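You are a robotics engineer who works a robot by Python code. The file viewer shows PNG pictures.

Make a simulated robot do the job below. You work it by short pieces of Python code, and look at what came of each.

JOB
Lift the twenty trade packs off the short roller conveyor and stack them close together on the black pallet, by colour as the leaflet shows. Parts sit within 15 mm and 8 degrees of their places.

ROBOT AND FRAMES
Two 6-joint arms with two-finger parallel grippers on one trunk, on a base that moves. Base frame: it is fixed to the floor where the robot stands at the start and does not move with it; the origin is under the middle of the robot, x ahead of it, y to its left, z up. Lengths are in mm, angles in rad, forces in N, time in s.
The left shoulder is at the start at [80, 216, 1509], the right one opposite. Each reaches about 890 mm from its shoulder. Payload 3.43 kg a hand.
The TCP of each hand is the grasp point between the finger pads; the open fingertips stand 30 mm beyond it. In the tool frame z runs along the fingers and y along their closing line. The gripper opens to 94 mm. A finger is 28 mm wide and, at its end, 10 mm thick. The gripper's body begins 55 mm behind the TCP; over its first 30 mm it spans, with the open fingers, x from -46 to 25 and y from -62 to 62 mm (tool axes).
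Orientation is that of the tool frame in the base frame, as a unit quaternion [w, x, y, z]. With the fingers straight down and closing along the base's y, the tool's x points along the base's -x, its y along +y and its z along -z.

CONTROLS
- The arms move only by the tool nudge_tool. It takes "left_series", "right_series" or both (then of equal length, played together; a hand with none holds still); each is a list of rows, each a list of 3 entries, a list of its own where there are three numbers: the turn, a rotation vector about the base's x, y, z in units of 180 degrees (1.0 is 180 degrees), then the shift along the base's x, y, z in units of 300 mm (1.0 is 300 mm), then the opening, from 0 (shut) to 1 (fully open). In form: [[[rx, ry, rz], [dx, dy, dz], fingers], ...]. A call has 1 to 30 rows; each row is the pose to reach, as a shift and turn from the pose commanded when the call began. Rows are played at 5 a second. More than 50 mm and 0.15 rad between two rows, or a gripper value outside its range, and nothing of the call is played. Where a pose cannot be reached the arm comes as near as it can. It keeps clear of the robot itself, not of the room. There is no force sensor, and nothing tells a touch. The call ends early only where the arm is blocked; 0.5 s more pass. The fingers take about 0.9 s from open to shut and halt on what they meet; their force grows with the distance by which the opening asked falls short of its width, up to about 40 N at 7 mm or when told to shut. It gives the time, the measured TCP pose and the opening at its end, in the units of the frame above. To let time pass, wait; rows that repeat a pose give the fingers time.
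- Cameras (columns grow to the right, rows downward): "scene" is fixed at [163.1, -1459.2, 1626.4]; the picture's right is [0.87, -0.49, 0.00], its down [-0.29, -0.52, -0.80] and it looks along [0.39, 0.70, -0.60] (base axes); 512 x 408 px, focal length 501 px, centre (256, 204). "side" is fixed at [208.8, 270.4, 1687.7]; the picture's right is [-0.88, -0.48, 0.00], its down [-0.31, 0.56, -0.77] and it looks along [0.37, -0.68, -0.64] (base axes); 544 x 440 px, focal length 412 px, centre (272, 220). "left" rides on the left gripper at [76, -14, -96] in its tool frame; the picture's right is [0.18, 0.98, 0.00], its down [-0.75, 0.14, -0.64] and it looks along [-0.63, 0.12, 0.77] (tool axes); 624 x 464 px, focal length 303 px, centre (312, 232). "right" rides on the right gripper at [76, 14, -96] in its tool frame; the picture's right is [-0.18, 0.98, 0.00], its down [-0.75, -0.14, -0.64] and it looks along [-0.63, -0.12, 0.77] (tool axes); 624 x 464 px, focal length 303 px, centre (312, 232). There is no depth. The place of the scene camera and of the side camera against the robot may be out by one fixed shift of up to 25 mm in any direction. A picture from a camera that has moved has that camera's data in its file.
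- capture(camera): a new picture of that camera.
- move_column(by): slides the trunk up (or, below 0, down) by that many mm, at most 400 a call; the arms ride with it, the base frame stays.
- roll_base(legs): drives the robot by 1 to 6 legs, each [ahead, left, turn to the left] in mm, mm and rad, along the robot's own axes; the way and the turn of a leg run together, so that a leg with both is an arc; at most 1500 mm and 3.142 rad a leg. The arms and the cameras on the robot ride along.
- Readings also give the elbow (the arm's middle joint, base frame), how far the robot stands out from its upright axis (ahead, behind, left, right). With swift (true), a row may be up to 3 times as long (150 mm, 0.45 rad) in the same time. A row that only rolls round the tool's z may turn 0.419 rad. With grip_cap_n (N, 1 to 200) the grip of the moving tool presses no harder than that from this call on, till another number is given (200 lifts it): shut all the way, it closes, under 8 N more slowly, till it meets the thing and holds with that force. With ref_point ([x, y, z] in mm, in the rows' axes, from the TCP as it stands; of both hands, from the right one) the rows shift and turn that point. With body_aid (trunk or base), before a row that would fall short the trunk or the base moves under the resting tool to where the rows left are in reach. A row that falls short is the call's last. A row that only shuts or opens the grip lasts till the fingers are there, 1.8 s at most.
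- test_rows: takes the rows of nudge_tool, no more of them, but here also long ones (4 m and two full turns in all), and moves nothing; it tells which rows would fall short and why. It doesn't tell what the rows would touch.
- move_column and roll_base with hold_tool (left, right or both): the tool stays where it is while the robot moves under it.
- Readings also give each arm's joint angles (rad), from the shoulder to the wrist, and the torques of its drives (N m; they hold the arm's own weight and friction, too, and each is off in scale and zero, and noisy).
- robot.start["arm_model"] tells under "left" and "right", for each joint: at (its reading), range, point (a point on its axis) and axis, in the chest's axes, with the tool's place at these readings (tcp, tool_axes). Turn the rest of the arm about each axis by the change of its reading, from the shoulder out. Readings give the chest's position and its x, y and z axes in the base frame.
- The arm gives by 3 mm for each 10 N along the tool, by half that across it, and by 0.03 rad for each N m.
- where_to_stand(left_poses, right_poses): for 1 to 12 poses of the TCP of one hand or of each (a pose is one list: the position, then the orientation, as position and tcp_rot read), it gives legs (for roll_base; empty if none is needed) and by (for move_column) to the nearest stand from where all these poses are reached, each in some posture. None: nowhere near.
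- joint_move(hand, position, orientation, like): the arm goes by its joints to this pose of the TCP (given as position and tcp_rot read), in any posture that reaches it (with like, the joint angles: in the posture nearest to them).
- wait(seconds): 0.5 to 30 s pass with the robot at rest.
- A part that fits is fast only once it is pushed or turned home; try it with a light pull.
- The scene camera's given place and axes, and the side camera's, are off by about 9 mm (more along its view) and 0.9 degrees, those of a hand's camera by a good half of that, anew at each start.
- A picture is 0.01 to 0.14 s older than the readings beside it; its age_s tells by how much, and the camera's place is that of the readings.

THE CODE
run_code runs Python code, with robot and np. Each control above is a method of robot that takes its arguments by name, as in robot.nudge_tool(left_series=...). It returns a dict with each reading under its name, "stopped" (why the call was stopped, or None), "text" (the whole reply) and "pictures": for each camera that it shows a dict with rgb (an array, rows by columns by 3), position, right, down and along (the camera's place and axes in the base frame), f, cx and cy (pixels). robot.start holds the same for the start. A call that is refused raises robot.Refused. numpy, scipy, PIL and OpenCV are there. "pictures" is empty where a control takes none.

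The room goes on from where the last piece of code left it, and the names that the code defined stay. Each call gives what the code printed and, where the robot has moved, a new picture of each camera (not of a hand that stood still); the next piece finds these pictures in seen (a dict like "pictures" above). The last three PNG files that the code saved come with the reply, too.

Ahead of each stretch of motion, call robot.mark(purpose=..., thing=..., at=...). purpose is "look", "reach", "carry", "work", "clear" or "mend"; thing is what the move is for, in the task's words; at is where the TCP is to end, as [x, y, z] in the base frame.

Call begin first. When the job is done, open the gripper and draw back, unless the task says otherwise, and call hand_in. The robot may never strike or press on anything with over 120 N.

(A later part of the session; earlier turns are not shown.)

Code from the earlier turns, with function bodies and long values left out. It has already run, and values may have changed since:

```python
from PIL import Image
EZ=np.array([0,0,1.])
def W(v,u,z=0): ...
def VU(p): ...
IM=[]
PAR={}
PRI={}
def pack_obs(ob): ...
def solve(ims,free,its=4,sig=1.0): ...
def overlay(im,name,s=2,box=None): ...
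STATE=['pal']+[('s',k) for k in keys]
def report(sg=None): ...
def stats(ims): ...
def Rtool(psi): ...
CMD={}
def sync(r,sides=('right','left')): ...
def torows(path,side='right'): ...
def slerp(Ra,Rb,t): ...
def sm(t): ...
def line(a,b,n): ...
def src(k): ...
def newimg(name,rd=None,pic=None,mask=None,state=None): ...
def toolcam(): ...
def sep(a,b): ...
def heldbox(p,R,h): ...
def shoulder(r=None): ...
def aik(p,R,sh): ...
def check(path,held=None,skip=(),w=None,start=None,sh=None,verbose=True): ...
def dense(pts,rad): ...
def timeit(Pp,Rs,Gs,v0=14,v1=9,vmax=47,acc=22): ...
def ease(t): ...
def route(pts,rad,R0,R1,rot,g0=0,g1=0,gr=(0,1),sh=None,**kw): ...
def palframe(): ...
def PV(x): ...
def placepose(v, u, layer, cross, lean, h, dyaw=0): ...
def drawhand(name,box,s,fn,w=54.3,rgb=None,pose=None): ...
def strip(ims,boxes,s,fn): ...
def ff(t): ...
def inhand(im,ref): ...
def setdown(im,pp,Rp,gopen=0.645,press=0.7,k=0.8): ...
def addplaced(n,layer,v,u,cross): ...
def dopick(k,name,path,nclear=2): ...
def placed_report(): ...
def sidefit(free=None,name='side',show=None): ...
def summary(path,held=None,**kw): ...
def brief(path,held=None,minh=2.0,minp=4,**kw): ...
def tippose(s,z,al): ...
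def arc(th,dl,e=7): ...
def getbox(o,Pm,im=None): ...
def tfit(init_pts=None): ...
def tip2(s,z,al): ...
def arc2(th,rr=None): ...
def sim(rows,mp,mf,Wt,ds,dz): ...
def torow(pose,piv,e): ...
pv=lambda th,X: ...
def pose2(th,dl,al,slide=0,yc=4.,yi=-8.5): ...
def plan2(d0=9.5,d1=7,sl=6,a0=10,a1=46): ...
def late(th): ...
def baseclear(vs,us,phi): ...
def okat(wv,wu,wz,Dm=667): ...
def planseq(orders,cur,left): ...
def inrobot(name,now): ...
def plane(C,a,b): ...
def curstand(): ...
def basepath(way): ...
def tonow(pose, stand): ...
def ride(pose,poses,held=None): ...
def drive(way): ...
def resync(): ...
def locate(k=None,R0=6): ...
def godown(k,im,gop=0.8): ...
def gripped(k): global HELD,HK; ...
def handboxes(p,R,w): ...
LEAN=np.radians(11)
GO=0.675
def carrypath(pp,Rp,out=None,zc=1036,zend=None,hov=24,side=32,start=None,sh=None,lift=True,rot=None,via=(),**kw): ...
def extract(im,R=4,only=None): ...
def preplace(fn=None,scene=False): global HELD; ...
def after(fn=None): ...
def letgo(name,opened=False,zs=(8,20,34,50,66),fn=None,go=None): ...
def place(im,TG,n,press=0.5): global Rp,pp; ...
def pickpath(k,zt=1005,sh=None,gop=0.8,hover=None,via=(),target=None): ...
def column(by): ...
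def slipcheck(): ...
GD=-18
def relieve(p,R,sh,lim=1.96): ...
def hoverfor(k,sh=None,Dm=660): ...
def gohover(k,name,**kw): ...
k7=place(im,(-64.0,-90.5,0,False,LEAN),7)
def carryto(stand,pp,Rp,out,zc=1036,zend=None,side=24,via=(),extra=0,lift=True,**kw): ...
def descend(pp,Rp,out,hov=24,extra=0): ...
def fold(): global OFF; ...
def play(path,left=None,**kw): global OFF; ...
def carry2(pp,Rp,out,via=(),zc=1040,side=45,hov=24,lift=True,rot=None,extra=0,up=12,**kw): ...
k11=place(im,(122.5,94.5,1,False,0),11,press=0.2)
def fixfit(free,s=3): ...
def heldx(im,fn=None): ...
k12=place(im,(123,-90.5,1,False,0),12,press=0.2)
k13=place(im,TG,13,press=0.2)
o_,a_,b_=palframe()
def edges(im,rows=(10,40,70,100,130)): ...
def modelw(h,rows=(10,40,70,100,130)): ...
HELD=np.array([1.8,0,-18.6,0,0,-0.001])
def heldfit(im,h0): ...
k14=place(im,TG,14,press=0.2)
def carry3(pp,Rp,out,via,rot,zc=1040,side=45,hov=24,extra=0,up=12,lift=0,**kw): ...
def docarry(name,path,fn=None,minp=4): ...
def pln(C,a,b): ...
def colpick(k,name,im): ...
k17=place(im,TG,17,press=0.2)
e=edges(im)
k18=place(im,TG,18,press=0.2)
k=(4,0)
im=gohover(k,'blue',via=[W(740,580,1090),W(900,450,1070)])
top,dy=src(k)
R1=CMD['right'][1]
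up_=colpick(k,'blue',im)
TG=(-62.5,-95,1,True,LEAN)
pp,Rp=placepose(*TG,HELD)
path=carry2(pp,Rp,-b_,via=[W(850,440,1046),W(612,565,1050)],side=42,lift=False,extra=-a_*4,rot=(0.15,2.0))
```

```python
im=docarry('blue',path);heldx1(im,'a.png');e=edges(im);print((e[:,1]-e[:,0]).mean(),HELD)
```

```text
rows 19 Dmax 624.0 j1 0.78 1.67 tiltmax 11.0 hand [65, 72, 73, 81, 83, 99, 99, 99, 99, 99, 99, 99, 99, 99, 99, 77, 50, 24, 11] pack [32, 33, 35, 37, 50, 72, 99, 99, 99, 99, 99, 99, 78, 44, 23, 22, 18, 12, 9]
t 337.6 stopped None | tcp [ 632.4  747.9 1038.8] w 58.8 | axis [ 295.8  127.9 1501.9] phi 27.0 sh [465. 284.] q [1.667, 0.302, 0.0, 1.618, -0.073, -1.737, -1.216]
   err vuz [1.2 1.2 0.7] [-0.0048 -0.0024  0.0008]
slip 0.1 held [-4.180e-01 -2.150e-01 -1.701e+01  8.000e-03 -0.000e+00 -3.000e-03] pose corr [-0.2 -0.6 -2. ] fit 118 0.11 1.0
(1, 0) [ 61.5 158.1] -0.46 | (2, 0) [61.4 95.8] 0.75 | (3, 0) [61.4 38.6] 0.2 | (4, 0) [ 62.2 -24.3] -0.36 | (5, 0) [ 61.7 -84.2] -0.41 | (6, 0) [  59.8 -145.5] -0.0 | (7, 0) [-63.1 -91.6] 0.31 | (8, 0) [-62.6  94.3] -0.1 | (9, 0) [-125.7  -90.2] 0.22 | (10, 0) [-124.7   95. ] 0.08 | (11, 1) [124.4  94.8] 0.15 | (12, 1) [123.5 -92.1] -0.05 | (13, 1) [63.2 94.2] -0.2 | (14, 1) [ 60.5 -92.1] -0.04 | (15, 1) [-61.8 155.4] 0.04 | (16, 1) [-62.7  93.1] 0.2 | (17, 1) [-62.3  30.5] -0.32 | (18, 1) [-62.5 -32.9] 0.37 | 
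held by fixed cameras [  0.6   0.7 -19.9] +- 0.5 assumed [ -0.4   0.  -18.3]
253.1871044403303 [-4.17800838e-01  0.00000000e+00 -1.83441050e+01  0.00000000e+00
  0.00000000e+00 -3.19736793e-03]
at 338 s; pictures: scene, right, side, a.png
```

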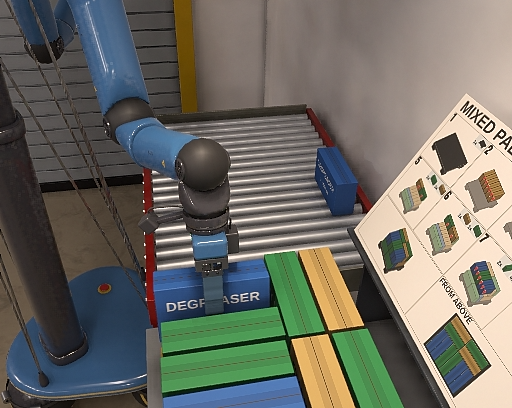

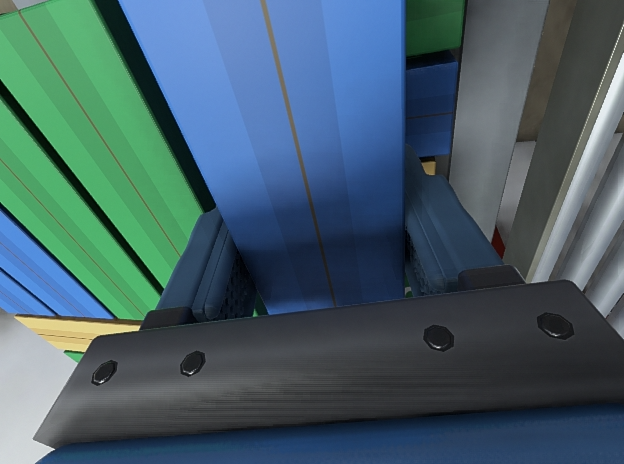

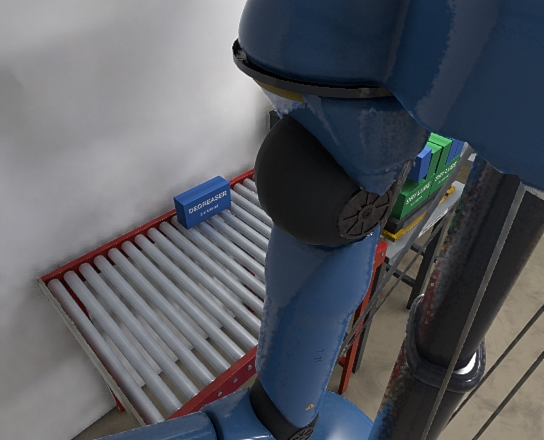

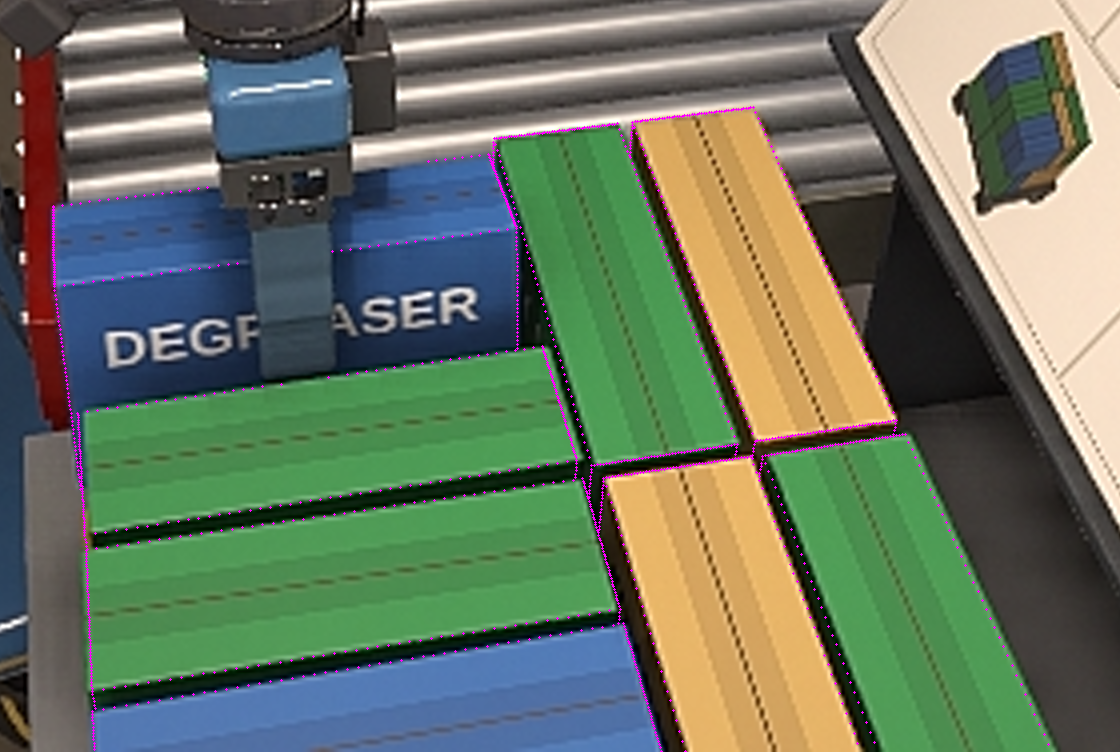

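```python
HELD[0]=0.2;HELD[2]=-18.9
TG=(-62.3,-94.8,1,True,LEAN)
k19=place(im,TG,19,press=0.4)
letgo('blue',fn='a.png')
k=(4,1);print(VU(src(k)[0]).round(1),hoverfor(k))
path=pickpath(k,hover=hoverfor(k),via=[W(790,505,1082)]);summary(path)
```

```text
0 [ 636.  754. 1014.] st 0 0.0 tilt 11.0 g 0.68 q6 1.65 D 545 j1 1.66 hand 2.9 (p,18,1) pack 0.0 (p,6,0)

t 338.5 stopped None | tcp [ 635.2  753.6 1014.2] w 58.8 | axis [ 295.6  128.3 1502.3] phi 27.0 sh [464. 284.] q [1.665, 0.311, 0.0, 1.529, -0.072, -1.656, -1.208]
   err vuz [-0.6 -0.4 -0.4] [-0.0071 -0.0016  0.0021]
t 340.6 stopped None | tcp [ 633.7  753.  1083.1] w 63.0 | axis [ 295.4  127.8 1502.3] phi 27.0 sh [464. 284.] q [1.667, 0.354, 0.0, 1.679, -0.073, -1.848, -1.223]
   err vuz [-2.  -0.9  2.6] [-0.0093 -0.0012  0.0018]
last fit 31 0.22 pose corr [ 0.8 -0.3 -3. ]
(1, 0) [ 61.5 158.1] -0.46 | (2, 0) [61.4 95.8] 0.75 | (3, 0) [61.4 38.6] 0.2 | (4, 0) [ 62.2 -24.3] -0.36 | (5, 0) [ 61.7 -84.2] -0.41 | (6, 0) [  59.8 -145.5] -0.0 | (7, 0) [-63.2 -92.4] 0.31 | (8, 0) [-62.6  94.3] -0.1 | (9, 0) [-125.7  -90.4] 0.23 | (10, 0) [-124.7   95. ] 0.08 | (11, 1) [124.4  94.8] 0.15 | (12, 1) [123.5 -92.1] -0.05 | (13, 1) [63.1 94.2] -0.21 | (14, 1) [ 60.5 -92.1] -0.04 | (15, 1) [-61.8 155.4] 0.03 | (16, 1) [-62.7  93.1] 0.2 | (17, 1) [-62.3  30.5] -0.39 | (18, 1) [-62.5 -31.9] 0.46 | (19, 1) [-62.3 -94.2] -0.07 | 
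[1016.3  255.4  920.6] 130
0 [ 648.  733. 1085.] st 25 0.03 tilt 10.7 g 0.68 q6 1.88 D 499 j1 1.62 hand 24.2 (p,19,1)
1 [ 663.  709. 1088.] st 28 0.14 tilt 9.9 g 0.68 q6 1.92 D 486 j1 1.58 hand 33.3 (p,19,1)
2 [ 677.  687. 1090.] st 27 0.14 tilt 9.1 g 0.71 q6 1.95 D 474 j1 1.53 hand 36.4 (p,19,1)
3 [ 693.  661. 1091.] st 30 0.14 tilt 9.8 g 0.73 q6 1.96 D 458 j1 1.48 hand 38.4 (p,14,1)
4 [ 713.  629. 1090.] st 37 0.14 tilt 10.4 g 0.76 q6 1.96 D 443 j1 1.40 hand 38.3 (p,14,1)
5 [ 737.  592. 1087.] st 44 0.14 tilt 10.6 g 0.78 q6 1.96 D 431 j1 1.30 hand 42.7 (p,14,1)
6 [ 764.  553. 1084.] st 48 0.14 tilt 10.2 g 0.8 q6 1.96 D 426 j1 1.18 hand 97.9 leaflet
7 [ 792.  514. 1079.] st 48 0.13 tilt 9.5 g 0.8 q6 1.96 D 429 j1 1.07 hand 115.1 leaflet
8 [ 822.  476. 1074.] st 48 0.12 tilt 8.3 g 0.8 q6 1.96 D 440 j1 0.95 hand 137.8 leaflet
9 [ 852.  439. 1068.] st 48 0.11 tilt 6.5 g 0.8 q6 1.96 D 458 j1 0.84 hand 212.3 conv
10 [ 883.  403. 1061.] st 48 0.1 tilt 4.1 g 0.8 q6 1.96 D 484 j1 0.74 hand 207.9 conv
11 [ 915.  367. 1055.] st 48 0.09 tilt 1.4 g 0.8 q6 1.95 D 516 j1 0.65 hand 198.8 stop
12 [ 947.  331. 1048.] st 48 0.07 tilt 0.9 g 0.8 q6 1.90 D 544 j1 0.57 hand 97.4 (s,(4,1))
13 [ 979.  296. 1041.] st 48 0.06 tilt 0.4 g 0.8 q6 1.83 D 575 j1 0.49 hand 90.0 (s,(4,1))
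14 [1005.  268. 1035.] st 38 0.04 tilt 0.1 g 0.8 q6 1.77 D 601 j1 0.44 hand 84.5 (s,(4,1))
15 [1016.  255. 1033.] st 17 0.01 tilt 0.0 g 0.8 q6 1.73 D 613 j1 0.42 hand 82.0 (s,(4,1))
at 341 s; pictures: scene, right, side, a.png
```

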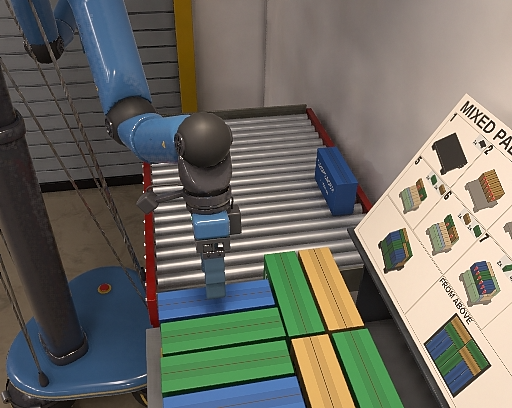

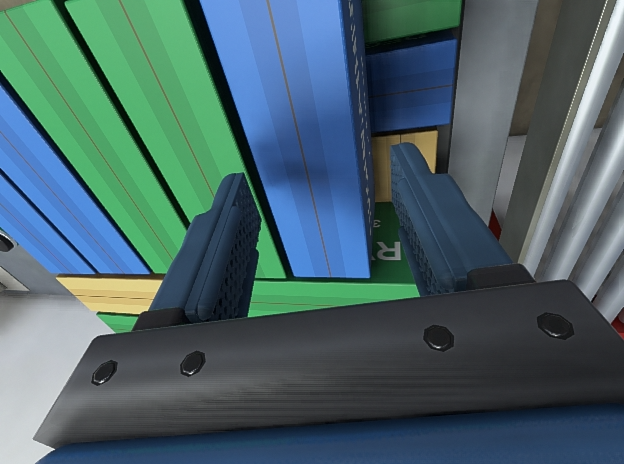

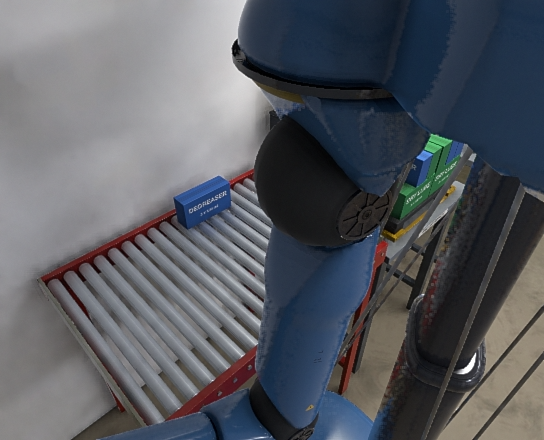

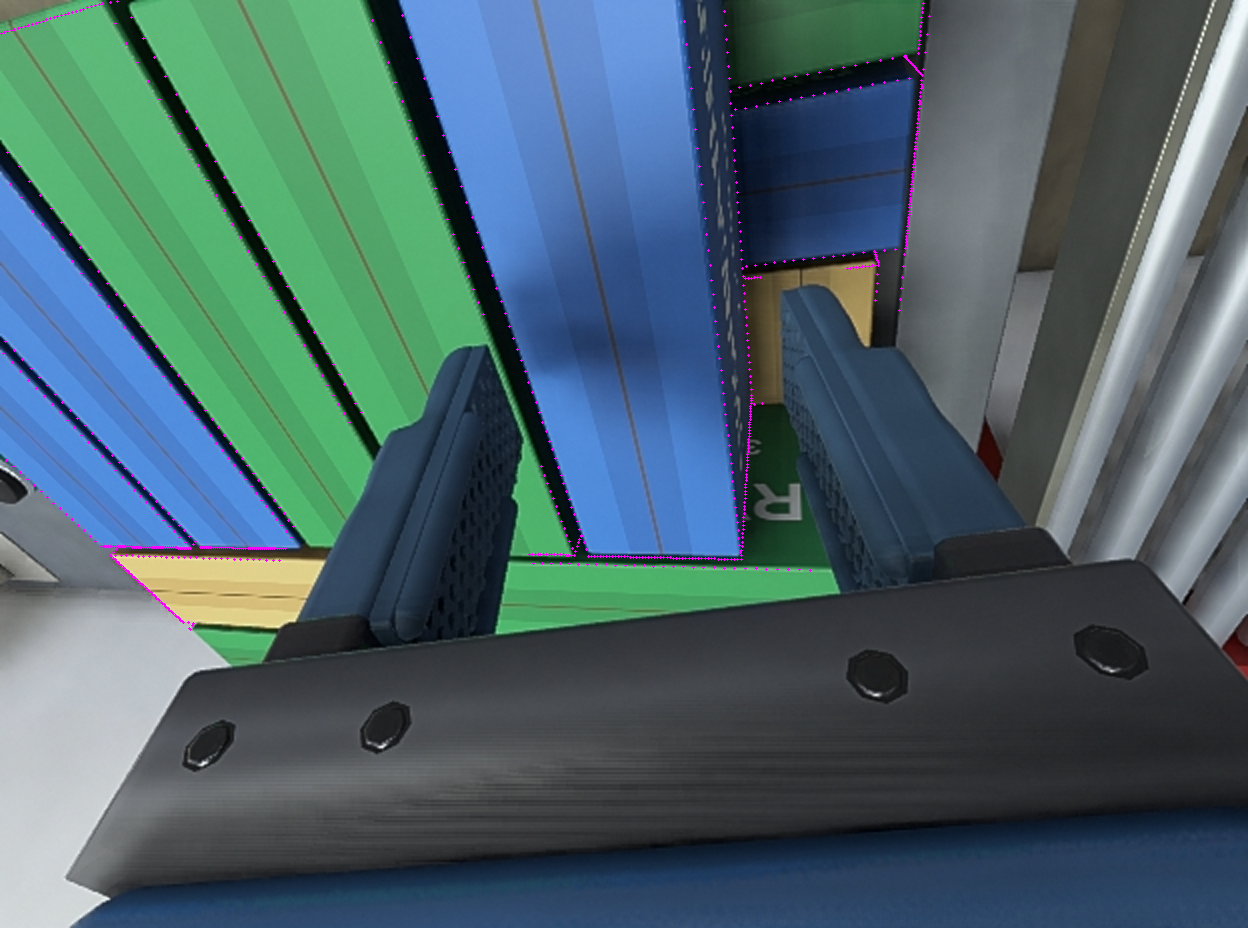

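```python
im=gohover(k,'blue',via=[W(790,505,1082)])
up_=colpick(k,'blue',im)
TG=(-62.3,-156,1,True,LEAN);pp,Rp=placepose(*TG,HELD)
robot.mark(purpose='carry',thing='blue trade pack',at=pp.tolist())
column(up_);slipcheck()
o_,a_,b_=palframe();PAR[k7][:2]=(o_+a_*-62.9+b_*-90.2)[:2]
fr_=[k17,k18,k19]
ic=newimg('scene')
for o in fr_: PRI[o]=(PAR[o].copy(),np.array([2,2,.01]))
for R_ in(2,1.5):
    ic['obs']=pack_obs(extract(ic,R_,only=fr_));solve([ic],fr_,its=3)
placed_report();overlay(ic,'a.png',4,(140,220,420,408));IM.pop()
path=carry2(pp,Rp,-b_,via=[W(690,515,1048)],side=38,lift=False,extra=-a_*4,rot=(0.1,1.25));summary(path,HELD);summary([(pp,Rp,GO)],HELD,start=(pp,Rp,0))
print(robot.test_rows(right_series=torows(path))['text'])
```

```text
hover 130
rows 16 Dmax 613.0 j1 0.42 1.62 tiltmax 10.7 hand [24, 33, 36, 38, 38, 42, 97, 99, 99, 99, 99, 99, 97, 90, 84, 82]
t 344.4 stopped None | tcp [1016.1  254.4 1030.1] w 75.1 | axis [ 295.3  128.2 1502.3] phi 27.0 sh [464. 284.] q [0.415, 0.592, 0.0, 1.14, -0.003, -1.73, -1.501]
   err vuz [-0.2 -1.  -2.5] [-0.0016 -0.0012 -0.0032]
pose corr [-0.  -0.5  0.4] fit 50 0.1 0.96 pack moved [0.  1.8 0. ]
to go [   0.5    3.5 -128.3]
t 346.5 stopped None | tcp [1017.2  252.6  902.1] w 75.1 | axis [ 295.2  127.4 1375.9] phi 27.0 sh [464. 283.] q [0.415, 0.592, 0.0, 1.134, -0.002, -1.724, -1.501]
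left [-0.8  5.   0.2]
t 347.8 stopped None | tcp [1017.1  258.6  903.5] w 58.8 | axis [ 295.1  127.5 1375.9] phi 27.0 sh [464. 283.] q [0.424, 0.59, 0.0, 1.134, -0.002, -1.726, -1.51]
   err vuz [ 1.4 -1.1 -0. ] [-0.0016 -0.0012 -0.0015]
held [-1.0240e+00 -2.5800e-01 -1.5702e+01  4.0000e-03 -1.0000e-03 -1.0000e-03] pose corr [0. 0. 0.]
HELD [-1.0240e+00  0.0000e+00 -1.7012e+01  0.0000e+00  0.0000e+00 -1.0000e-03] lateral -0.0
t 349.9 stopped None | tcp [1016.2  257.6 1029.7] w 58.8 | axis [ 296.9  127.5 1503.5] phi 27.0 sh [466. 283.] q [0.424, 0.59, 0.0, 1.136, -0.002, -1.726, -1.51]
slip so far 0.1 [ -1.02  -0.26 -15.58   0.    -0.    -0.  ]
(1, 0) [ 61.5 158.1] -0.46 | (2, 0) [61.4 95.8] 0.75 | (3, 0) [61.4 38.6] 0.2 | (4, 0) [ 62.2 -24.3] -0.36 | (5, 0) [ 61.7 -84.2] -0.41 | (6, 0) [  59.8 -145.5] -0.0 | (7, 0) [-62.9 -90.2] 0.31 | (8, 0) [-62.6  94.3] -0.1 | (9, 0) [-125.7  -90.4] 0.23 | (10, 0) [-124.7   95. ] 0.08 | (11, 1) [124.4  94.8] 0.15 | (12, 1) [123.5 -92.1] -0.05 | (13, 1) [63.1 94.2] -0.21 | (14, 1) [ 60.5 -92.1] -0.04 | (15, 1) [-61.8 155.4] 0.03 | (16, 1) [-62.7  93.1] 0.2 | (17, 1) [-63.2  30. ] -0.5 | (18, 1) [-61.4 -32.3] 0.23 | (19, 1) [-63.5 -95. ] -0.1 | 
0 [1006.  267. 1032.] st 13 0.0 tilt 0.0 g 0.0 q6 1.76 D 603 j1 0.44 hand 182.1 conv pack 129.8 conv
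1 [ 986.  283. 1033.] st 26 0.0 tilt 0.0 g 0.0 q6 1.80 D 584 j1 0.47 hand 182.8 conv pack 130.5 conv
2 [ 956.  307. 1035.] st 38 0.08 tilt 0.7 g 0.0 q6 1.86 D 555 j1 0.52 hand 183.9 conv pack 131.3 conv
3 [ 923.  332. 1036.] st 41 0.12 tilt 1.6 g 0.0 q6 1.89 D 526 j1 0.57 hand 184.9 conv pack 126.4 stop
4 [ 891.  357. 1038.] st 41 0.13 tilt 2.6 g 0.0 q6 1.92 D 499 j1 0.63 hand 185.0 stop pack 126.9 stop
5 [ 861.  381. 1040.] st 39 0.14 tilt 3.6 g 0.0 q6 1.94 D 475 j1 0.69 hand 185.3 stop pack 127.6 stop
6 [ 832.  403. 1041.] st 36 0.14 tilt 4.7 g 0.0 q6 1.94 D 455 j1 0.76 hand 185.1 stop pack 127.9 stop
7 [ 807.  424. 1042.] st 33 0.14 tilt 5.7 g 0.0 q6 1.95 D 438 j1 0.82 hand 184.6 stop pack 128.1 stop
8 [ 784.  444. 1043.] st 30 0.14 tilt 6.6 g 0.0 q6 1.94 D 425 j1 0.89 hand 183.9 stop pack 127.9 stop
9 [ 762.  463. 1044.] st 29 0.14 tilt 7.6 g 0.0 q6 1.94 D 415 j1 0.96 hand 182.9 stop pack 127.5 stop
10 [ 742.  481. 1045.] st 28 0.14 tilt 8.5 g 0.0 q6 1.93 D 408 j1 1.03 hand 181.6 stop pack 126.8 stop
11 [ 722.  500. 1046.] st 27 0.14 tilt 9.4 g 0.0 q6 1.92 D 403 j1 1.10 hand 179.8 stop pack 125.8 stop
12 [ 703.  520. 1047.] st 27 0.14 tilt 10.2 g 0.0 q6 1.91 D 400 j1 1.18 hand 177.6 stop pack 121.8 (p,6,0)
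13 [ 683.  543. 1048.] st 31 0.13 tilt 11.0 g 0.0 q6 1.90 D 400 j1 1.27 hand 174.3 stop pack 96.2 (p,14,1)
14 [ 659.  575. 1050.] st 40 0.01 tilt 11.0 g 0.0 q6 1.89 D 406 j1 1.39 hand 122.0 (p,19,1) pack 64.1 (p,12,1)
15 [ 639.  610. 1050.] st 41 0.0 tilt 11.0 g 0.0 q6 1.87 D 420 j1 1.50 hand 77.1 (p,14,1) pack 29.0 (p,14,1)
16 [ 626.  647. 1049.] st 39 0.0 tilt 11.0 g 0.0 q6 1.85 D 441 j1 1.58 hand 50.2 (p,19,1) pack 10.7 (p,14,1)
17 [ 626.  673. 1044.] st 27 0.0 tilt 11.0 g 0.0 q6 1.82 D 464 j1 1.61 hand 24.0 (p,19,1) pack 12.8 (p,14,1)
18 [ 630.  685. 1040.] st 14 0.0 tilt 11.0 g 0.0 q6 1.79 D 477 j1 1.62 hand 11.4 (p,19,1) pack 8.8 (p,14,1)

0 [ 634.  692. 1016.] st 0 0.0 tilt 11.0 g 0.68 q6 1.72 D 497 j1 1.61 hand 2.6 (p,19,1) pack 0.7 (p,9,0)

every row is in reach
at 350 s; pictures: scene, right, side, a.png
```

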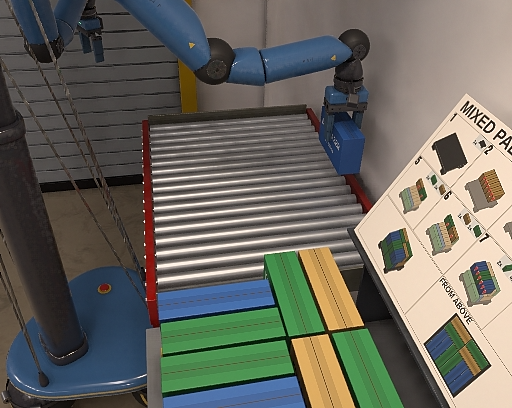

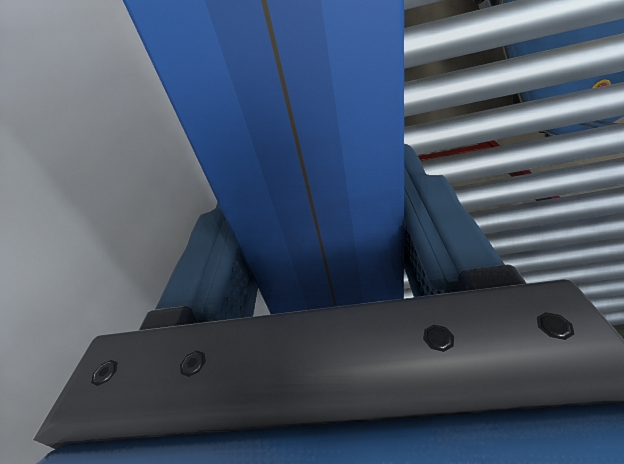

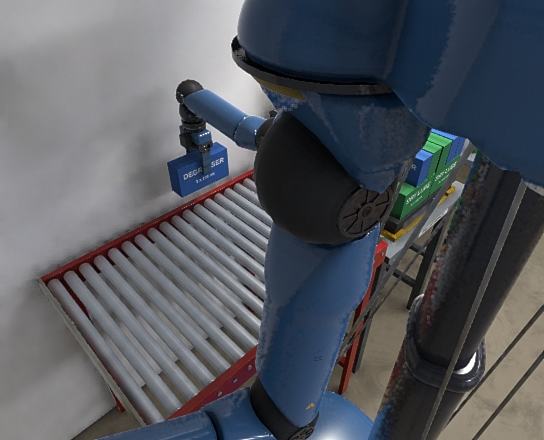

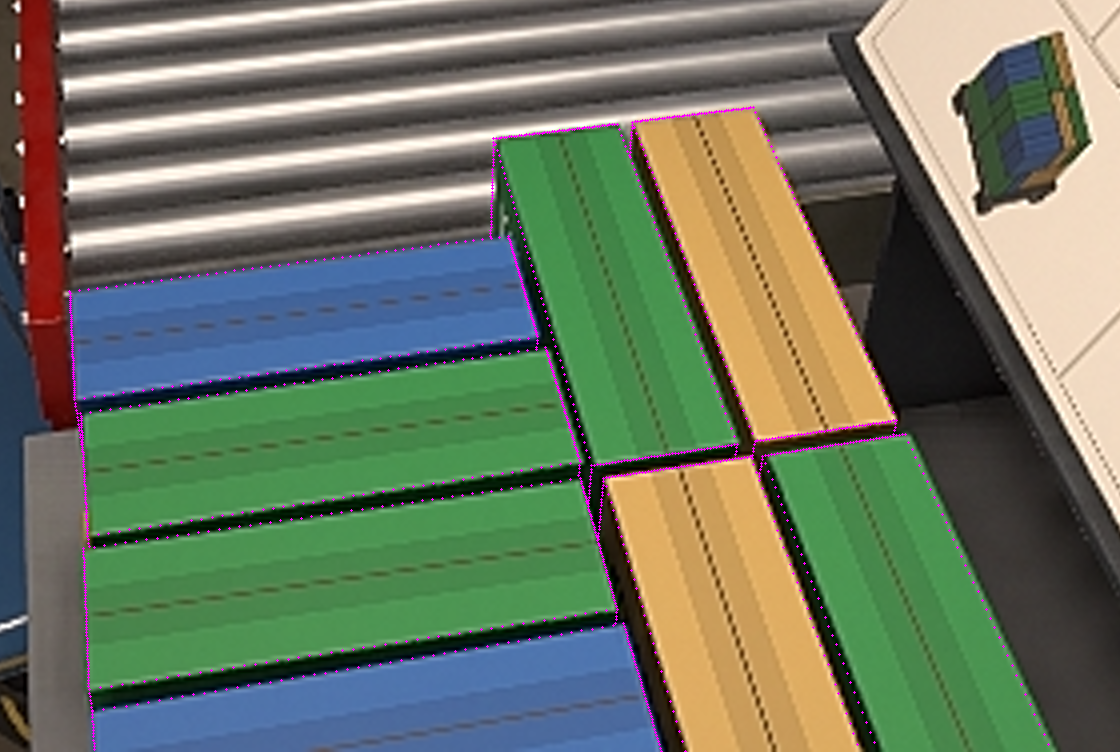

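```python
TG=(-62.5,-156.2,1,True,LEAN);pp,Rp=placepose(*TG,HELD)
path=carry2(pp,Rp,-b_,via=[W(650,545,1048)],side=42,lift=False,extra=-a_*5,rot=(0.1,1.15))
print('Dmin',min(aik(p,R,shoulder())['D'] for p,R,g in path))
im=docarry('blue',path,'b.png');heldx1(im,'a.png');e=edges(im);print((e[:,1]-e[:,0]).mean(),HELD)
```

```text
Dmin 394.14869239860485
rows 20 Dmax 603.0 j1 0.44 1.62 tiltmax 11.0 hand [99, 99, 99, 99, 99, 99, 99, 99, 99, 99, 99, 99, 99, 99, 99, 99, 81, 48, 23, 11] pack [99, 99, 99, 99, 99, 99, 99, 99, 99, 99, 99, 99, 99, 99, 78, 48, 23, 16, 14, 10]
t 354.4 stopped None | tcp [ 629.5  684.7 1038.1] w 58.8 | axis [ 295.5  127.5 1503.4] phi 27.0 sh [464. 283.] q [1.614, 0.148, 0.0, 1.82, -0.084, -1.791, -1.175]
   err vuz [ 0.2 -0.5 -1.4] [-0.0032 -0.0046  0.0011]
slip 0.0 held [-1.0240e+00 -2.2000e-01 -1.5683e+01  8.0000e-03 -7.0000e-03 -4.0000e-03] pose corr [ 0.1 -1.2 -1.6] fit 96 0.11 0.99
(1, 0) [ 61.5 158.1] -0.46 | (2, 0) [61.4 95.8] 0.75 | (3, 0) [61.4 38.6] 0.2 | (4, 0) [ 62.2 -24.3] -0.36 | (5, 0) [ 61.7 -84.2] -0.41 | (6, 0) [  59.8 -145.5] -0.0 | (7, 0) [-62.9 -90.2] 0.31 | (8, 0) [-62.6  94.3] -0.1 | (9, 0) [-125.7  -90.4] 0.23 | (10, 0) [-124.7   95. ] 0.08 | (11, 1) [124.4  94.7] 0.15 | (12, 1) [123.5 -92.1] -0.05 | (13, 1) [63.1 94.3] -0.21 | (14, 1) [ 60.5 -92.1] -0.04 | (15, 1) [-61.8 155.4] 0.03 | (16, 1) [-62.7  93.2] 0.19 | (17, 1) [-63.2  30.2] -0.54 | (18, 1) [-61.4 -32.1] 0.21 | (19, 1) [-63.5 -95.3] 0.06 | 
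held by fixed cameras [ -1.5  -0.1 -17.1] +- 0.6 assumed [ -1.   0. -17.]
247.66735560668494 [-1.02408035e+00  0.00000000e+00 -1.69935052e+01  0.00000000e+00
  0.00000000e+00 -4.09258138e-03]
at 354 s; pictures: scene, right, side, b.png, a.png
```

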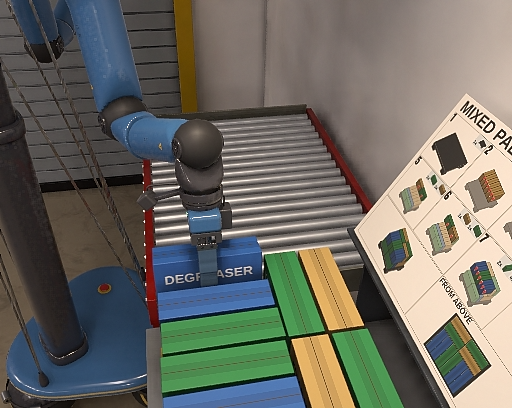

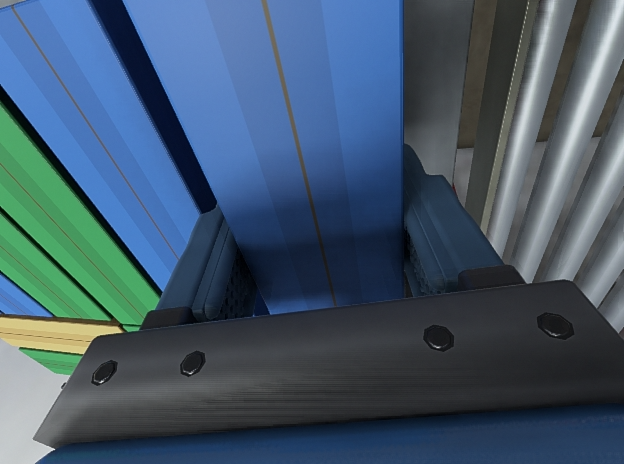

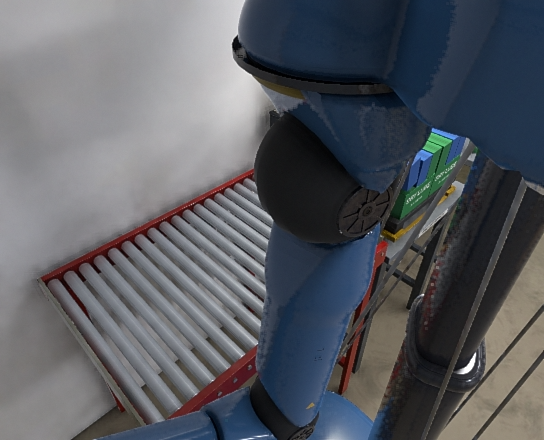

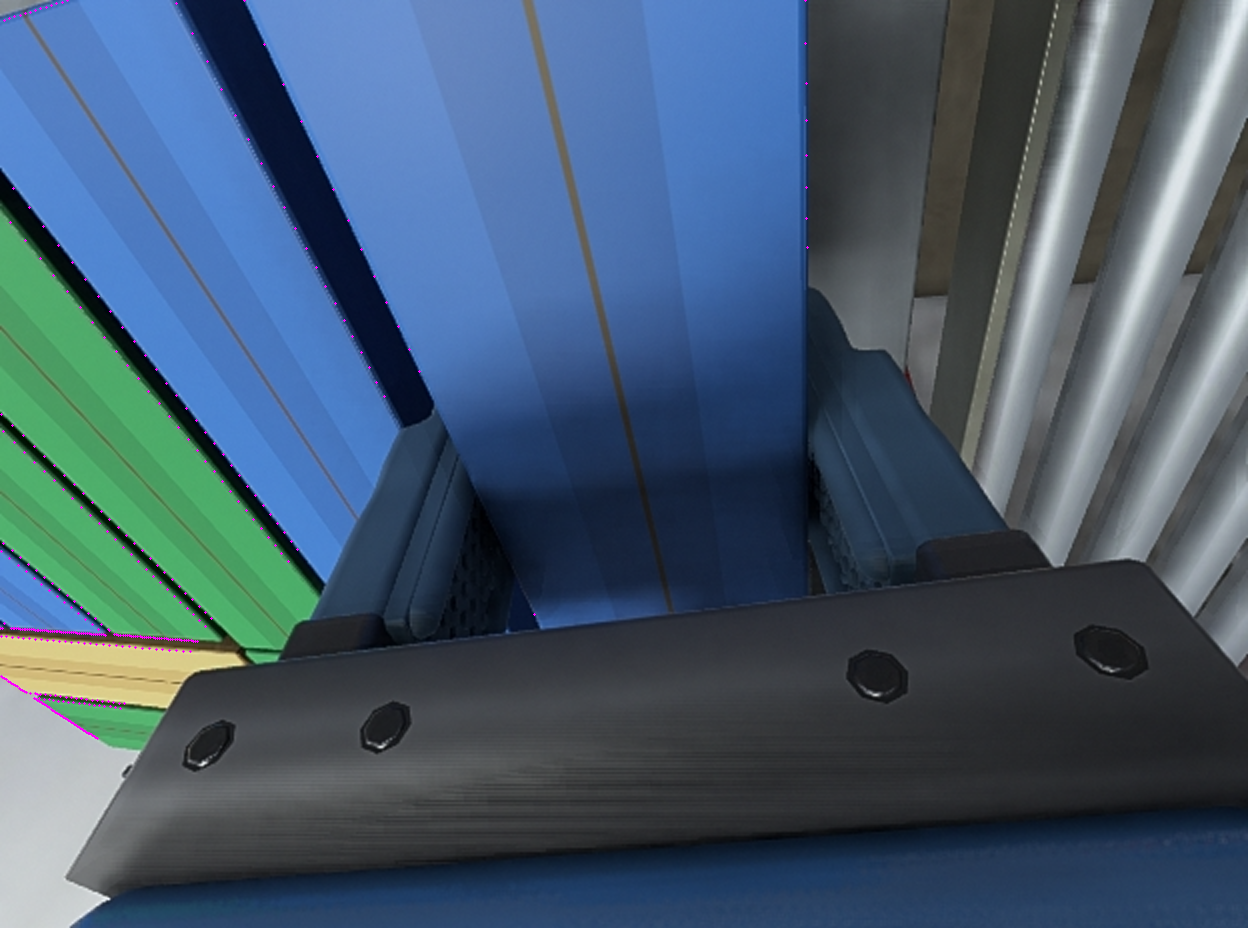

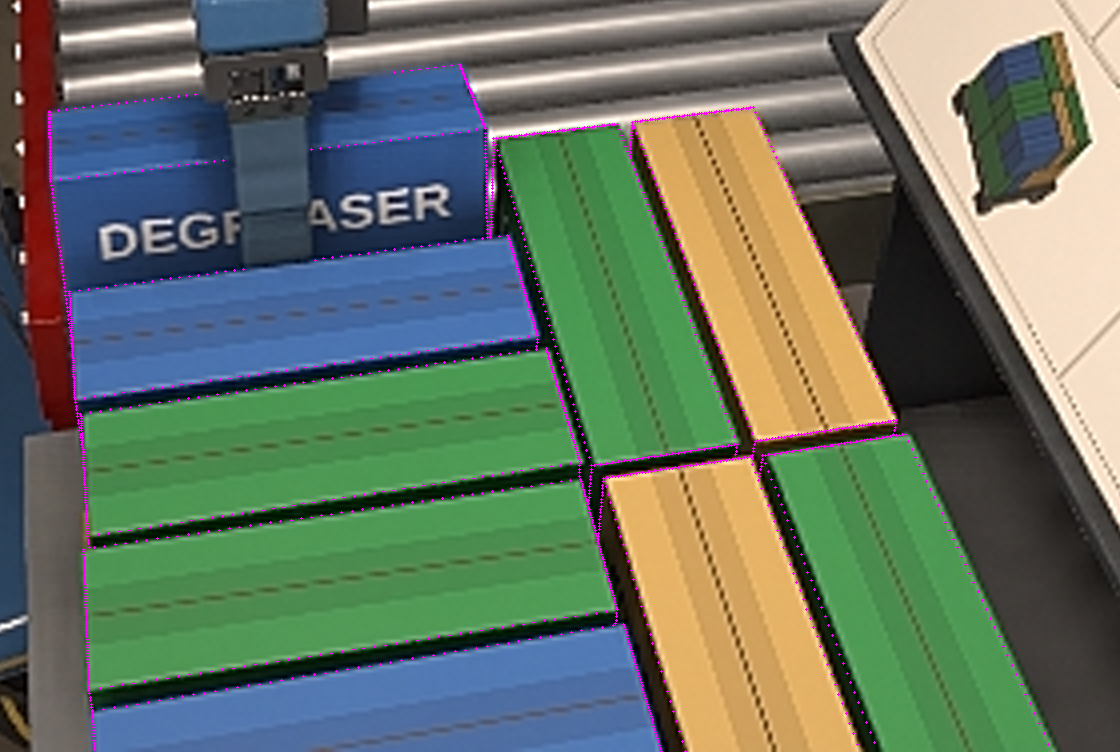

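```python
HELD[0]=-1.3
TG=(-62.5,-156.3,1,True,LEAN)
k20=place(im,TG,20,press=1.2)
letgo('blue',fn='a.png')
```

```text
0 [ 634.  692. 1016.] st 0 0.0 tilt 11.0 g 0.68 q6 1.72 D 497 j1 1.61 hand 2.5 (p,19,1) pack 0.7 (p,9,0)

t 355.4 stopped None | tcp [ 634.   692.8 1016.2] w 58.8 | axis [ 295.4  127.4 1503.4] phi 27.0 sh [464. 283.] q [1.616, 0.157, 0.0, 1.738, -0.079, -1.717, -1.159]
   err vuz [-0.1 -0.5 -0.9] [-0.0036  0.0014 -0.0022]
t 357.4 stopped None | tcp [ 632.9  692.2 1082.8] w 63.2 | axis [ 295.   127.1 1503.4] phi 27.0 sh [464. 283.] q [1.616, 0.213, 0.0, 1.881, -0.082, -1.915, -1.176]
   err vuz [-1.1 -1.  -0.1] [-0.0036  0.0014 -0.0022]
last fit 31 0.27 pose corr [ 0.6  0.4 -2.6]
(1, 0) [ 61.5 158.1] -0.46 | (2, 0) [61.4 95.8] 0.75 | (3, 0) [61.4 38.6] 0.2 | (4, 0) [ 62.2 -24.3] -0.36 | (5, 0) [ 61.7 -84.2] -0.41 | (6, 0) [  59.8 -145.5] -0.0 | (7, 0) [-62.9 -90.4] 0.31 | (8, 0) [-62.6  94.3] -0.1 | (9, 0) [-125.7  -90.4] 0.23 | (10, 0) [-124.7   95. ] 0.08 | (11, 1) [124.4  94.6] 0.15 | (12, 1) [123.5 -92. ] -0.06 | (13, 1) [63.  94.4] -0.22 | (14, 1) [ 60.2 -92. ] -0.02 | (15, 1) [-61.8 155.5] 0.0 | (16, 1) [-62.7  93.2] 0.19 | (17, 1) [-63.2  30.4] -0.55 | (18, 1) [-61.3 -31.7] 0.24 | (19, 1) [-63.5 -94.6] 0.11 | (20, 1) [ -62.5 -156.2] -0.46 |
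at 357 s; pictures: scene, right, side, a.png
```

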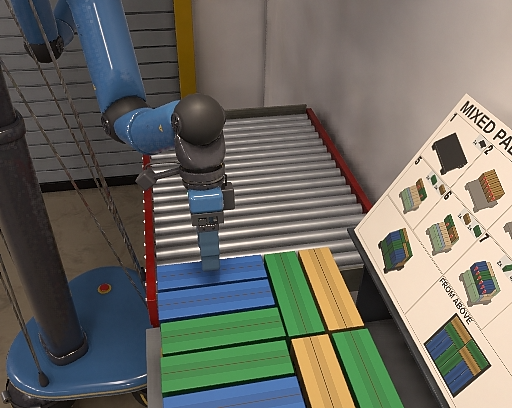

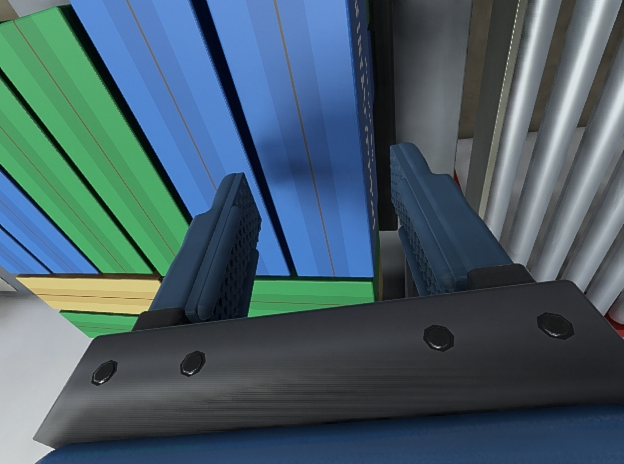

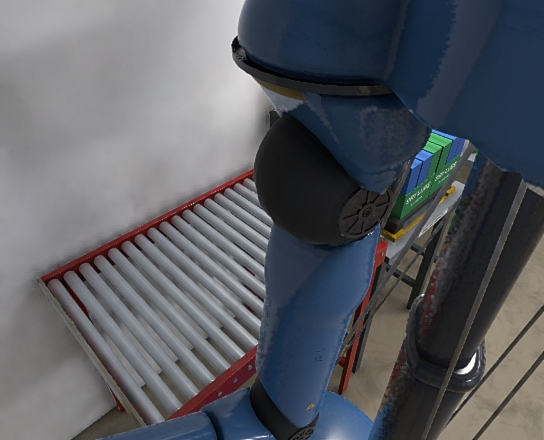

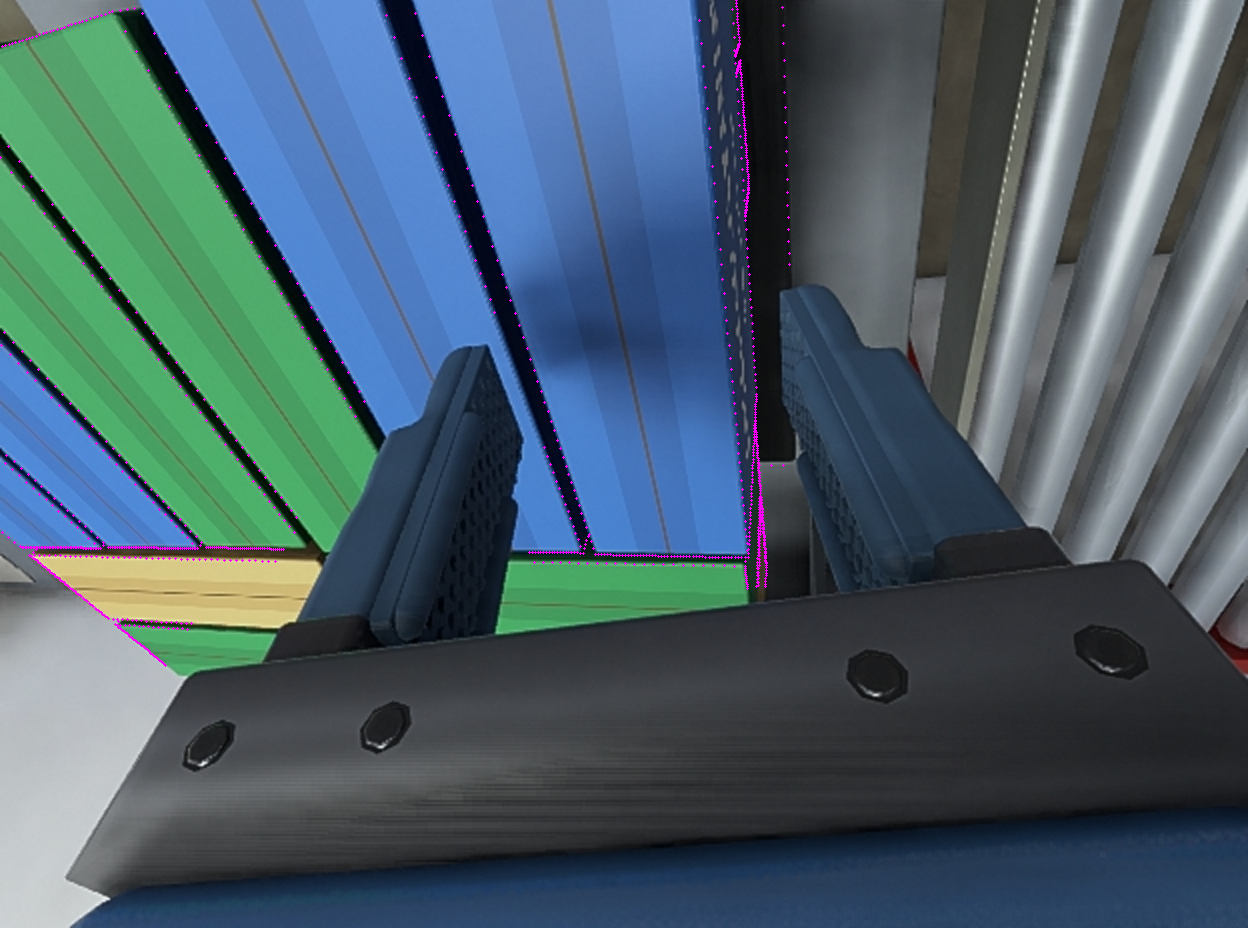

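```python
p0,R0,g0=CMD['right'];pe=W(790,545,1135)
path=route([p0,W(680,640,1118),pe],[(60,60)],R0,R0,(0,1),g0,1.0,(0.3,1.9),vmax=42,acc=16,v0=12)
brief(path);robot.mark(purpose='clear',thing='stack of trade packs',at=pe.tolist());r=play(path)
fr_=[k17,k18,k19,k20,k11,k12,k13,k14]
ic=newimg('scene')
for o in fr_: PRI[o]=(PAR[o].copy(),np.array([2,2,.01]))
for R_ in(2.5,1.5):
    ic['obs']=pack_obs(extract(ic,R_,only=fr_));solve([ic],fr_,its=3)
overlay(ic,'a.png',4,(140,220,420,408))
NOM={1:(60,150),2:(60,90),3:(60,30),4:(60,-30),5:(60,-90),6:(60,-150),7:(-62,-92),8:(-62,92),9:(-122,-92),10:(-122,92),11:(122,92),12:(122,-92),13:(62,92),14:(62,-92),15:(-60,150),16:(-60,90),17:(-60,30),18:(-60,-30),19:(-60,-90),20:(-60,-150)}
for o in STATE:
    if o[0]=='p' and o!='pal':
        q_=PV([*PAR[o][:2],0])[:2];print(o[1],q_.round(1),'off %.1f'%np.hypot(*(q_-NOM[o[1]])),'yaw %.1f'%((np.degrees(PAR[o][2]-PAR['pal'][2])+45)%90-45))
Image.fromarray(ic['rgb'][90:408,350:512]).resize((162*4,318*4),Image.LANCZOS).save('b.png')
```

```text
rows 7 Dmax 454.0 j1 1.07 1.58 tiltmax 19.8 hand [25, 39, 62, 75, 99, 99, 99]
t 359.3 stopped None | tcp [ 790.7  545.5 1134.8] w 93.5 | axis [ 295.6  126.7 1503.9] phi 27.0 sh [464. 283.] q [1.066, 0.145, 0.0, 2.129, -0.176, -1.96, -0.665]
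   err vuz [ 0.7  0.5 -0.2] [-0.0025 -0.0028 -0.0071]
1 [ 61.5 158.1] off 8.2 yaw -0.5
2 [61.4 95.8] off 6.0 yaw 0.7
3 [61.4 38.6] off 8.7 yaw 0.2
4 [ 62.2 -24.3] off 6.1 yaw -0.4
5 [ 61.7 -84.2] off 6.0 yaw -0.4
6 [  59.8 -145.5] off 4.5 yaw -0.0
7 [-62.9 -90.4] off 1.8 yaw 0.3
8 [-62.6  94.3] off 2.4 yaw -0.1
9 [-125.7  -90.4] off 4.1 yaw 0.2
10 [-124.7   95. ] off 4.0 yaw 0.1
11 [126.   94.6] off 4.8 yaw -0.0
12 [123.7 -92. ] off 1.7 yaw -0.0
13 [63.7 94.4] off 2.9 yaw -0.2
14 [ 61.6 -92.1] off 0.4 yaw 0.0
15 [-61.8 155.5] off 5.8 yaw 0.0
16 [-62.7  93.2] off 4.1 yaw 0.2
17 [-63.4  30. ] off 3.4 yaw -0.6
18 [-61.  -32.3] off 2.5 yaw 0.1
19 [-63.9 -95.3] off 6.6 yaw -0.0
20 [ -63.5 -157.2] off 7.9 yaw -0.5
at 359 s; pictures: scene, right, side, a.png, b.png
```

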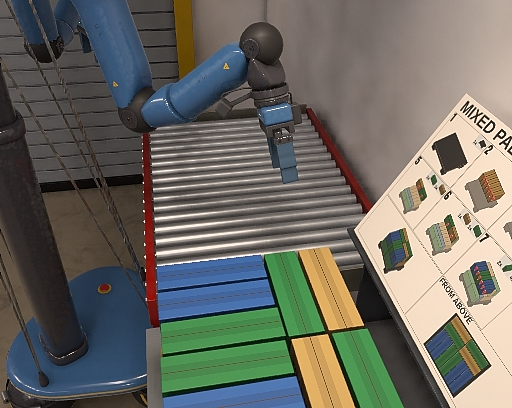

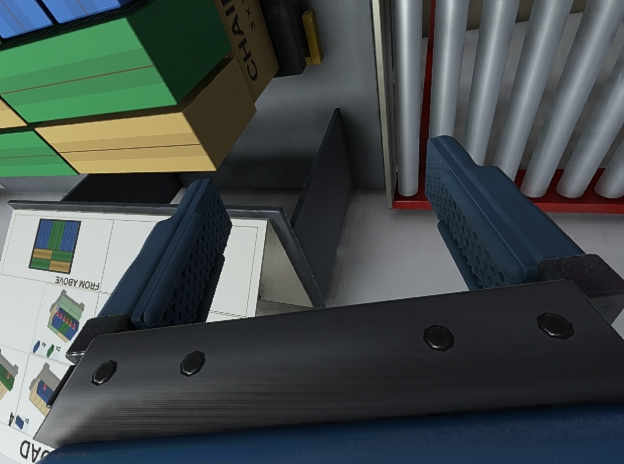

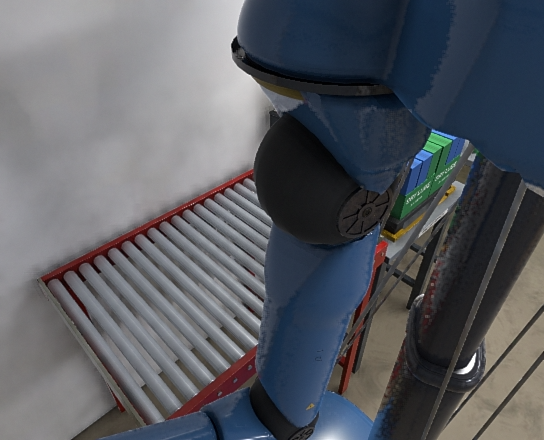

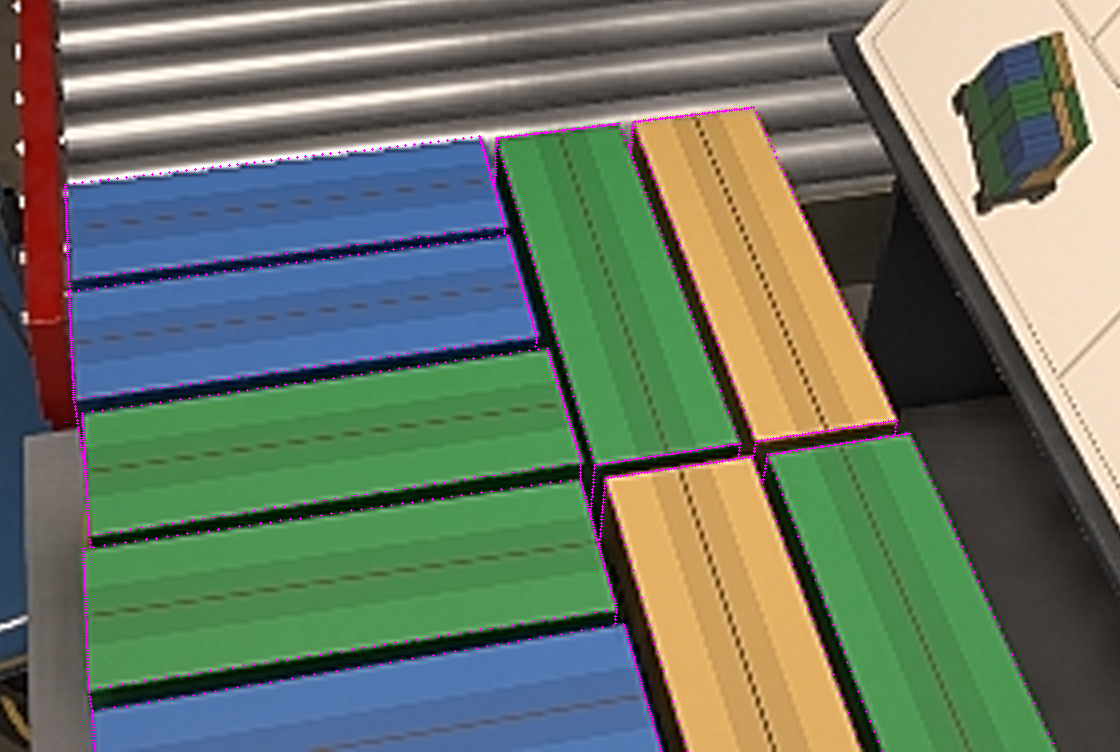

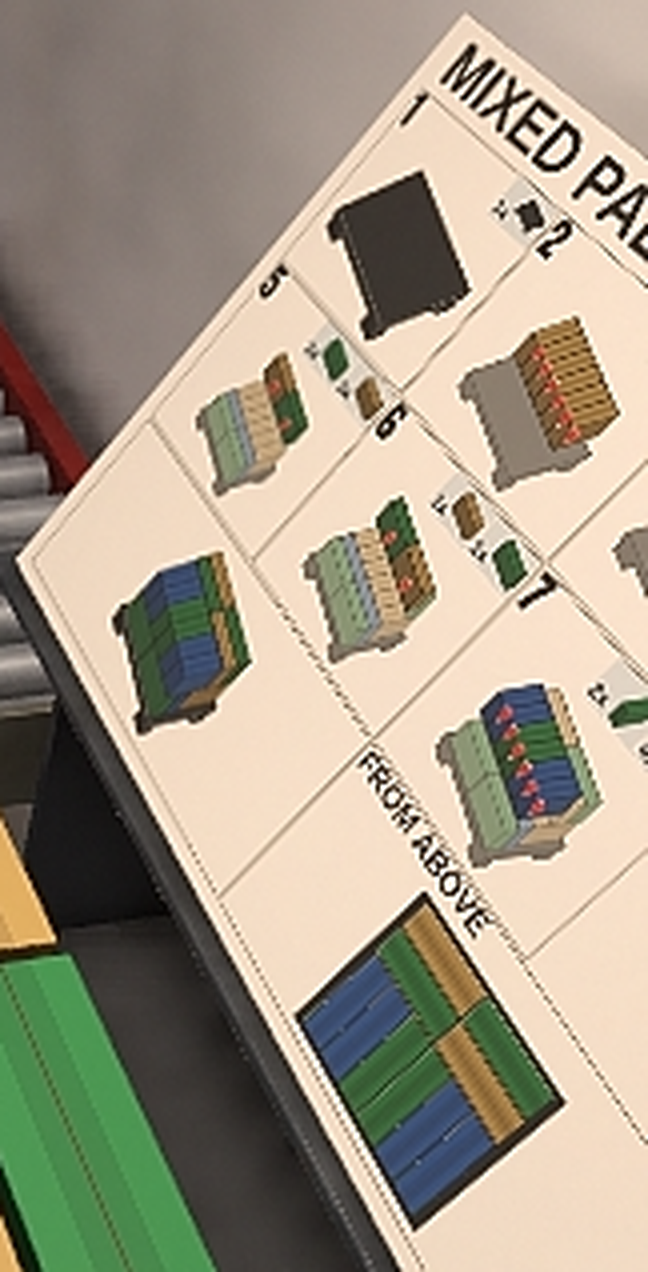

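Request:
hand_in()

```text
Handed in.
```

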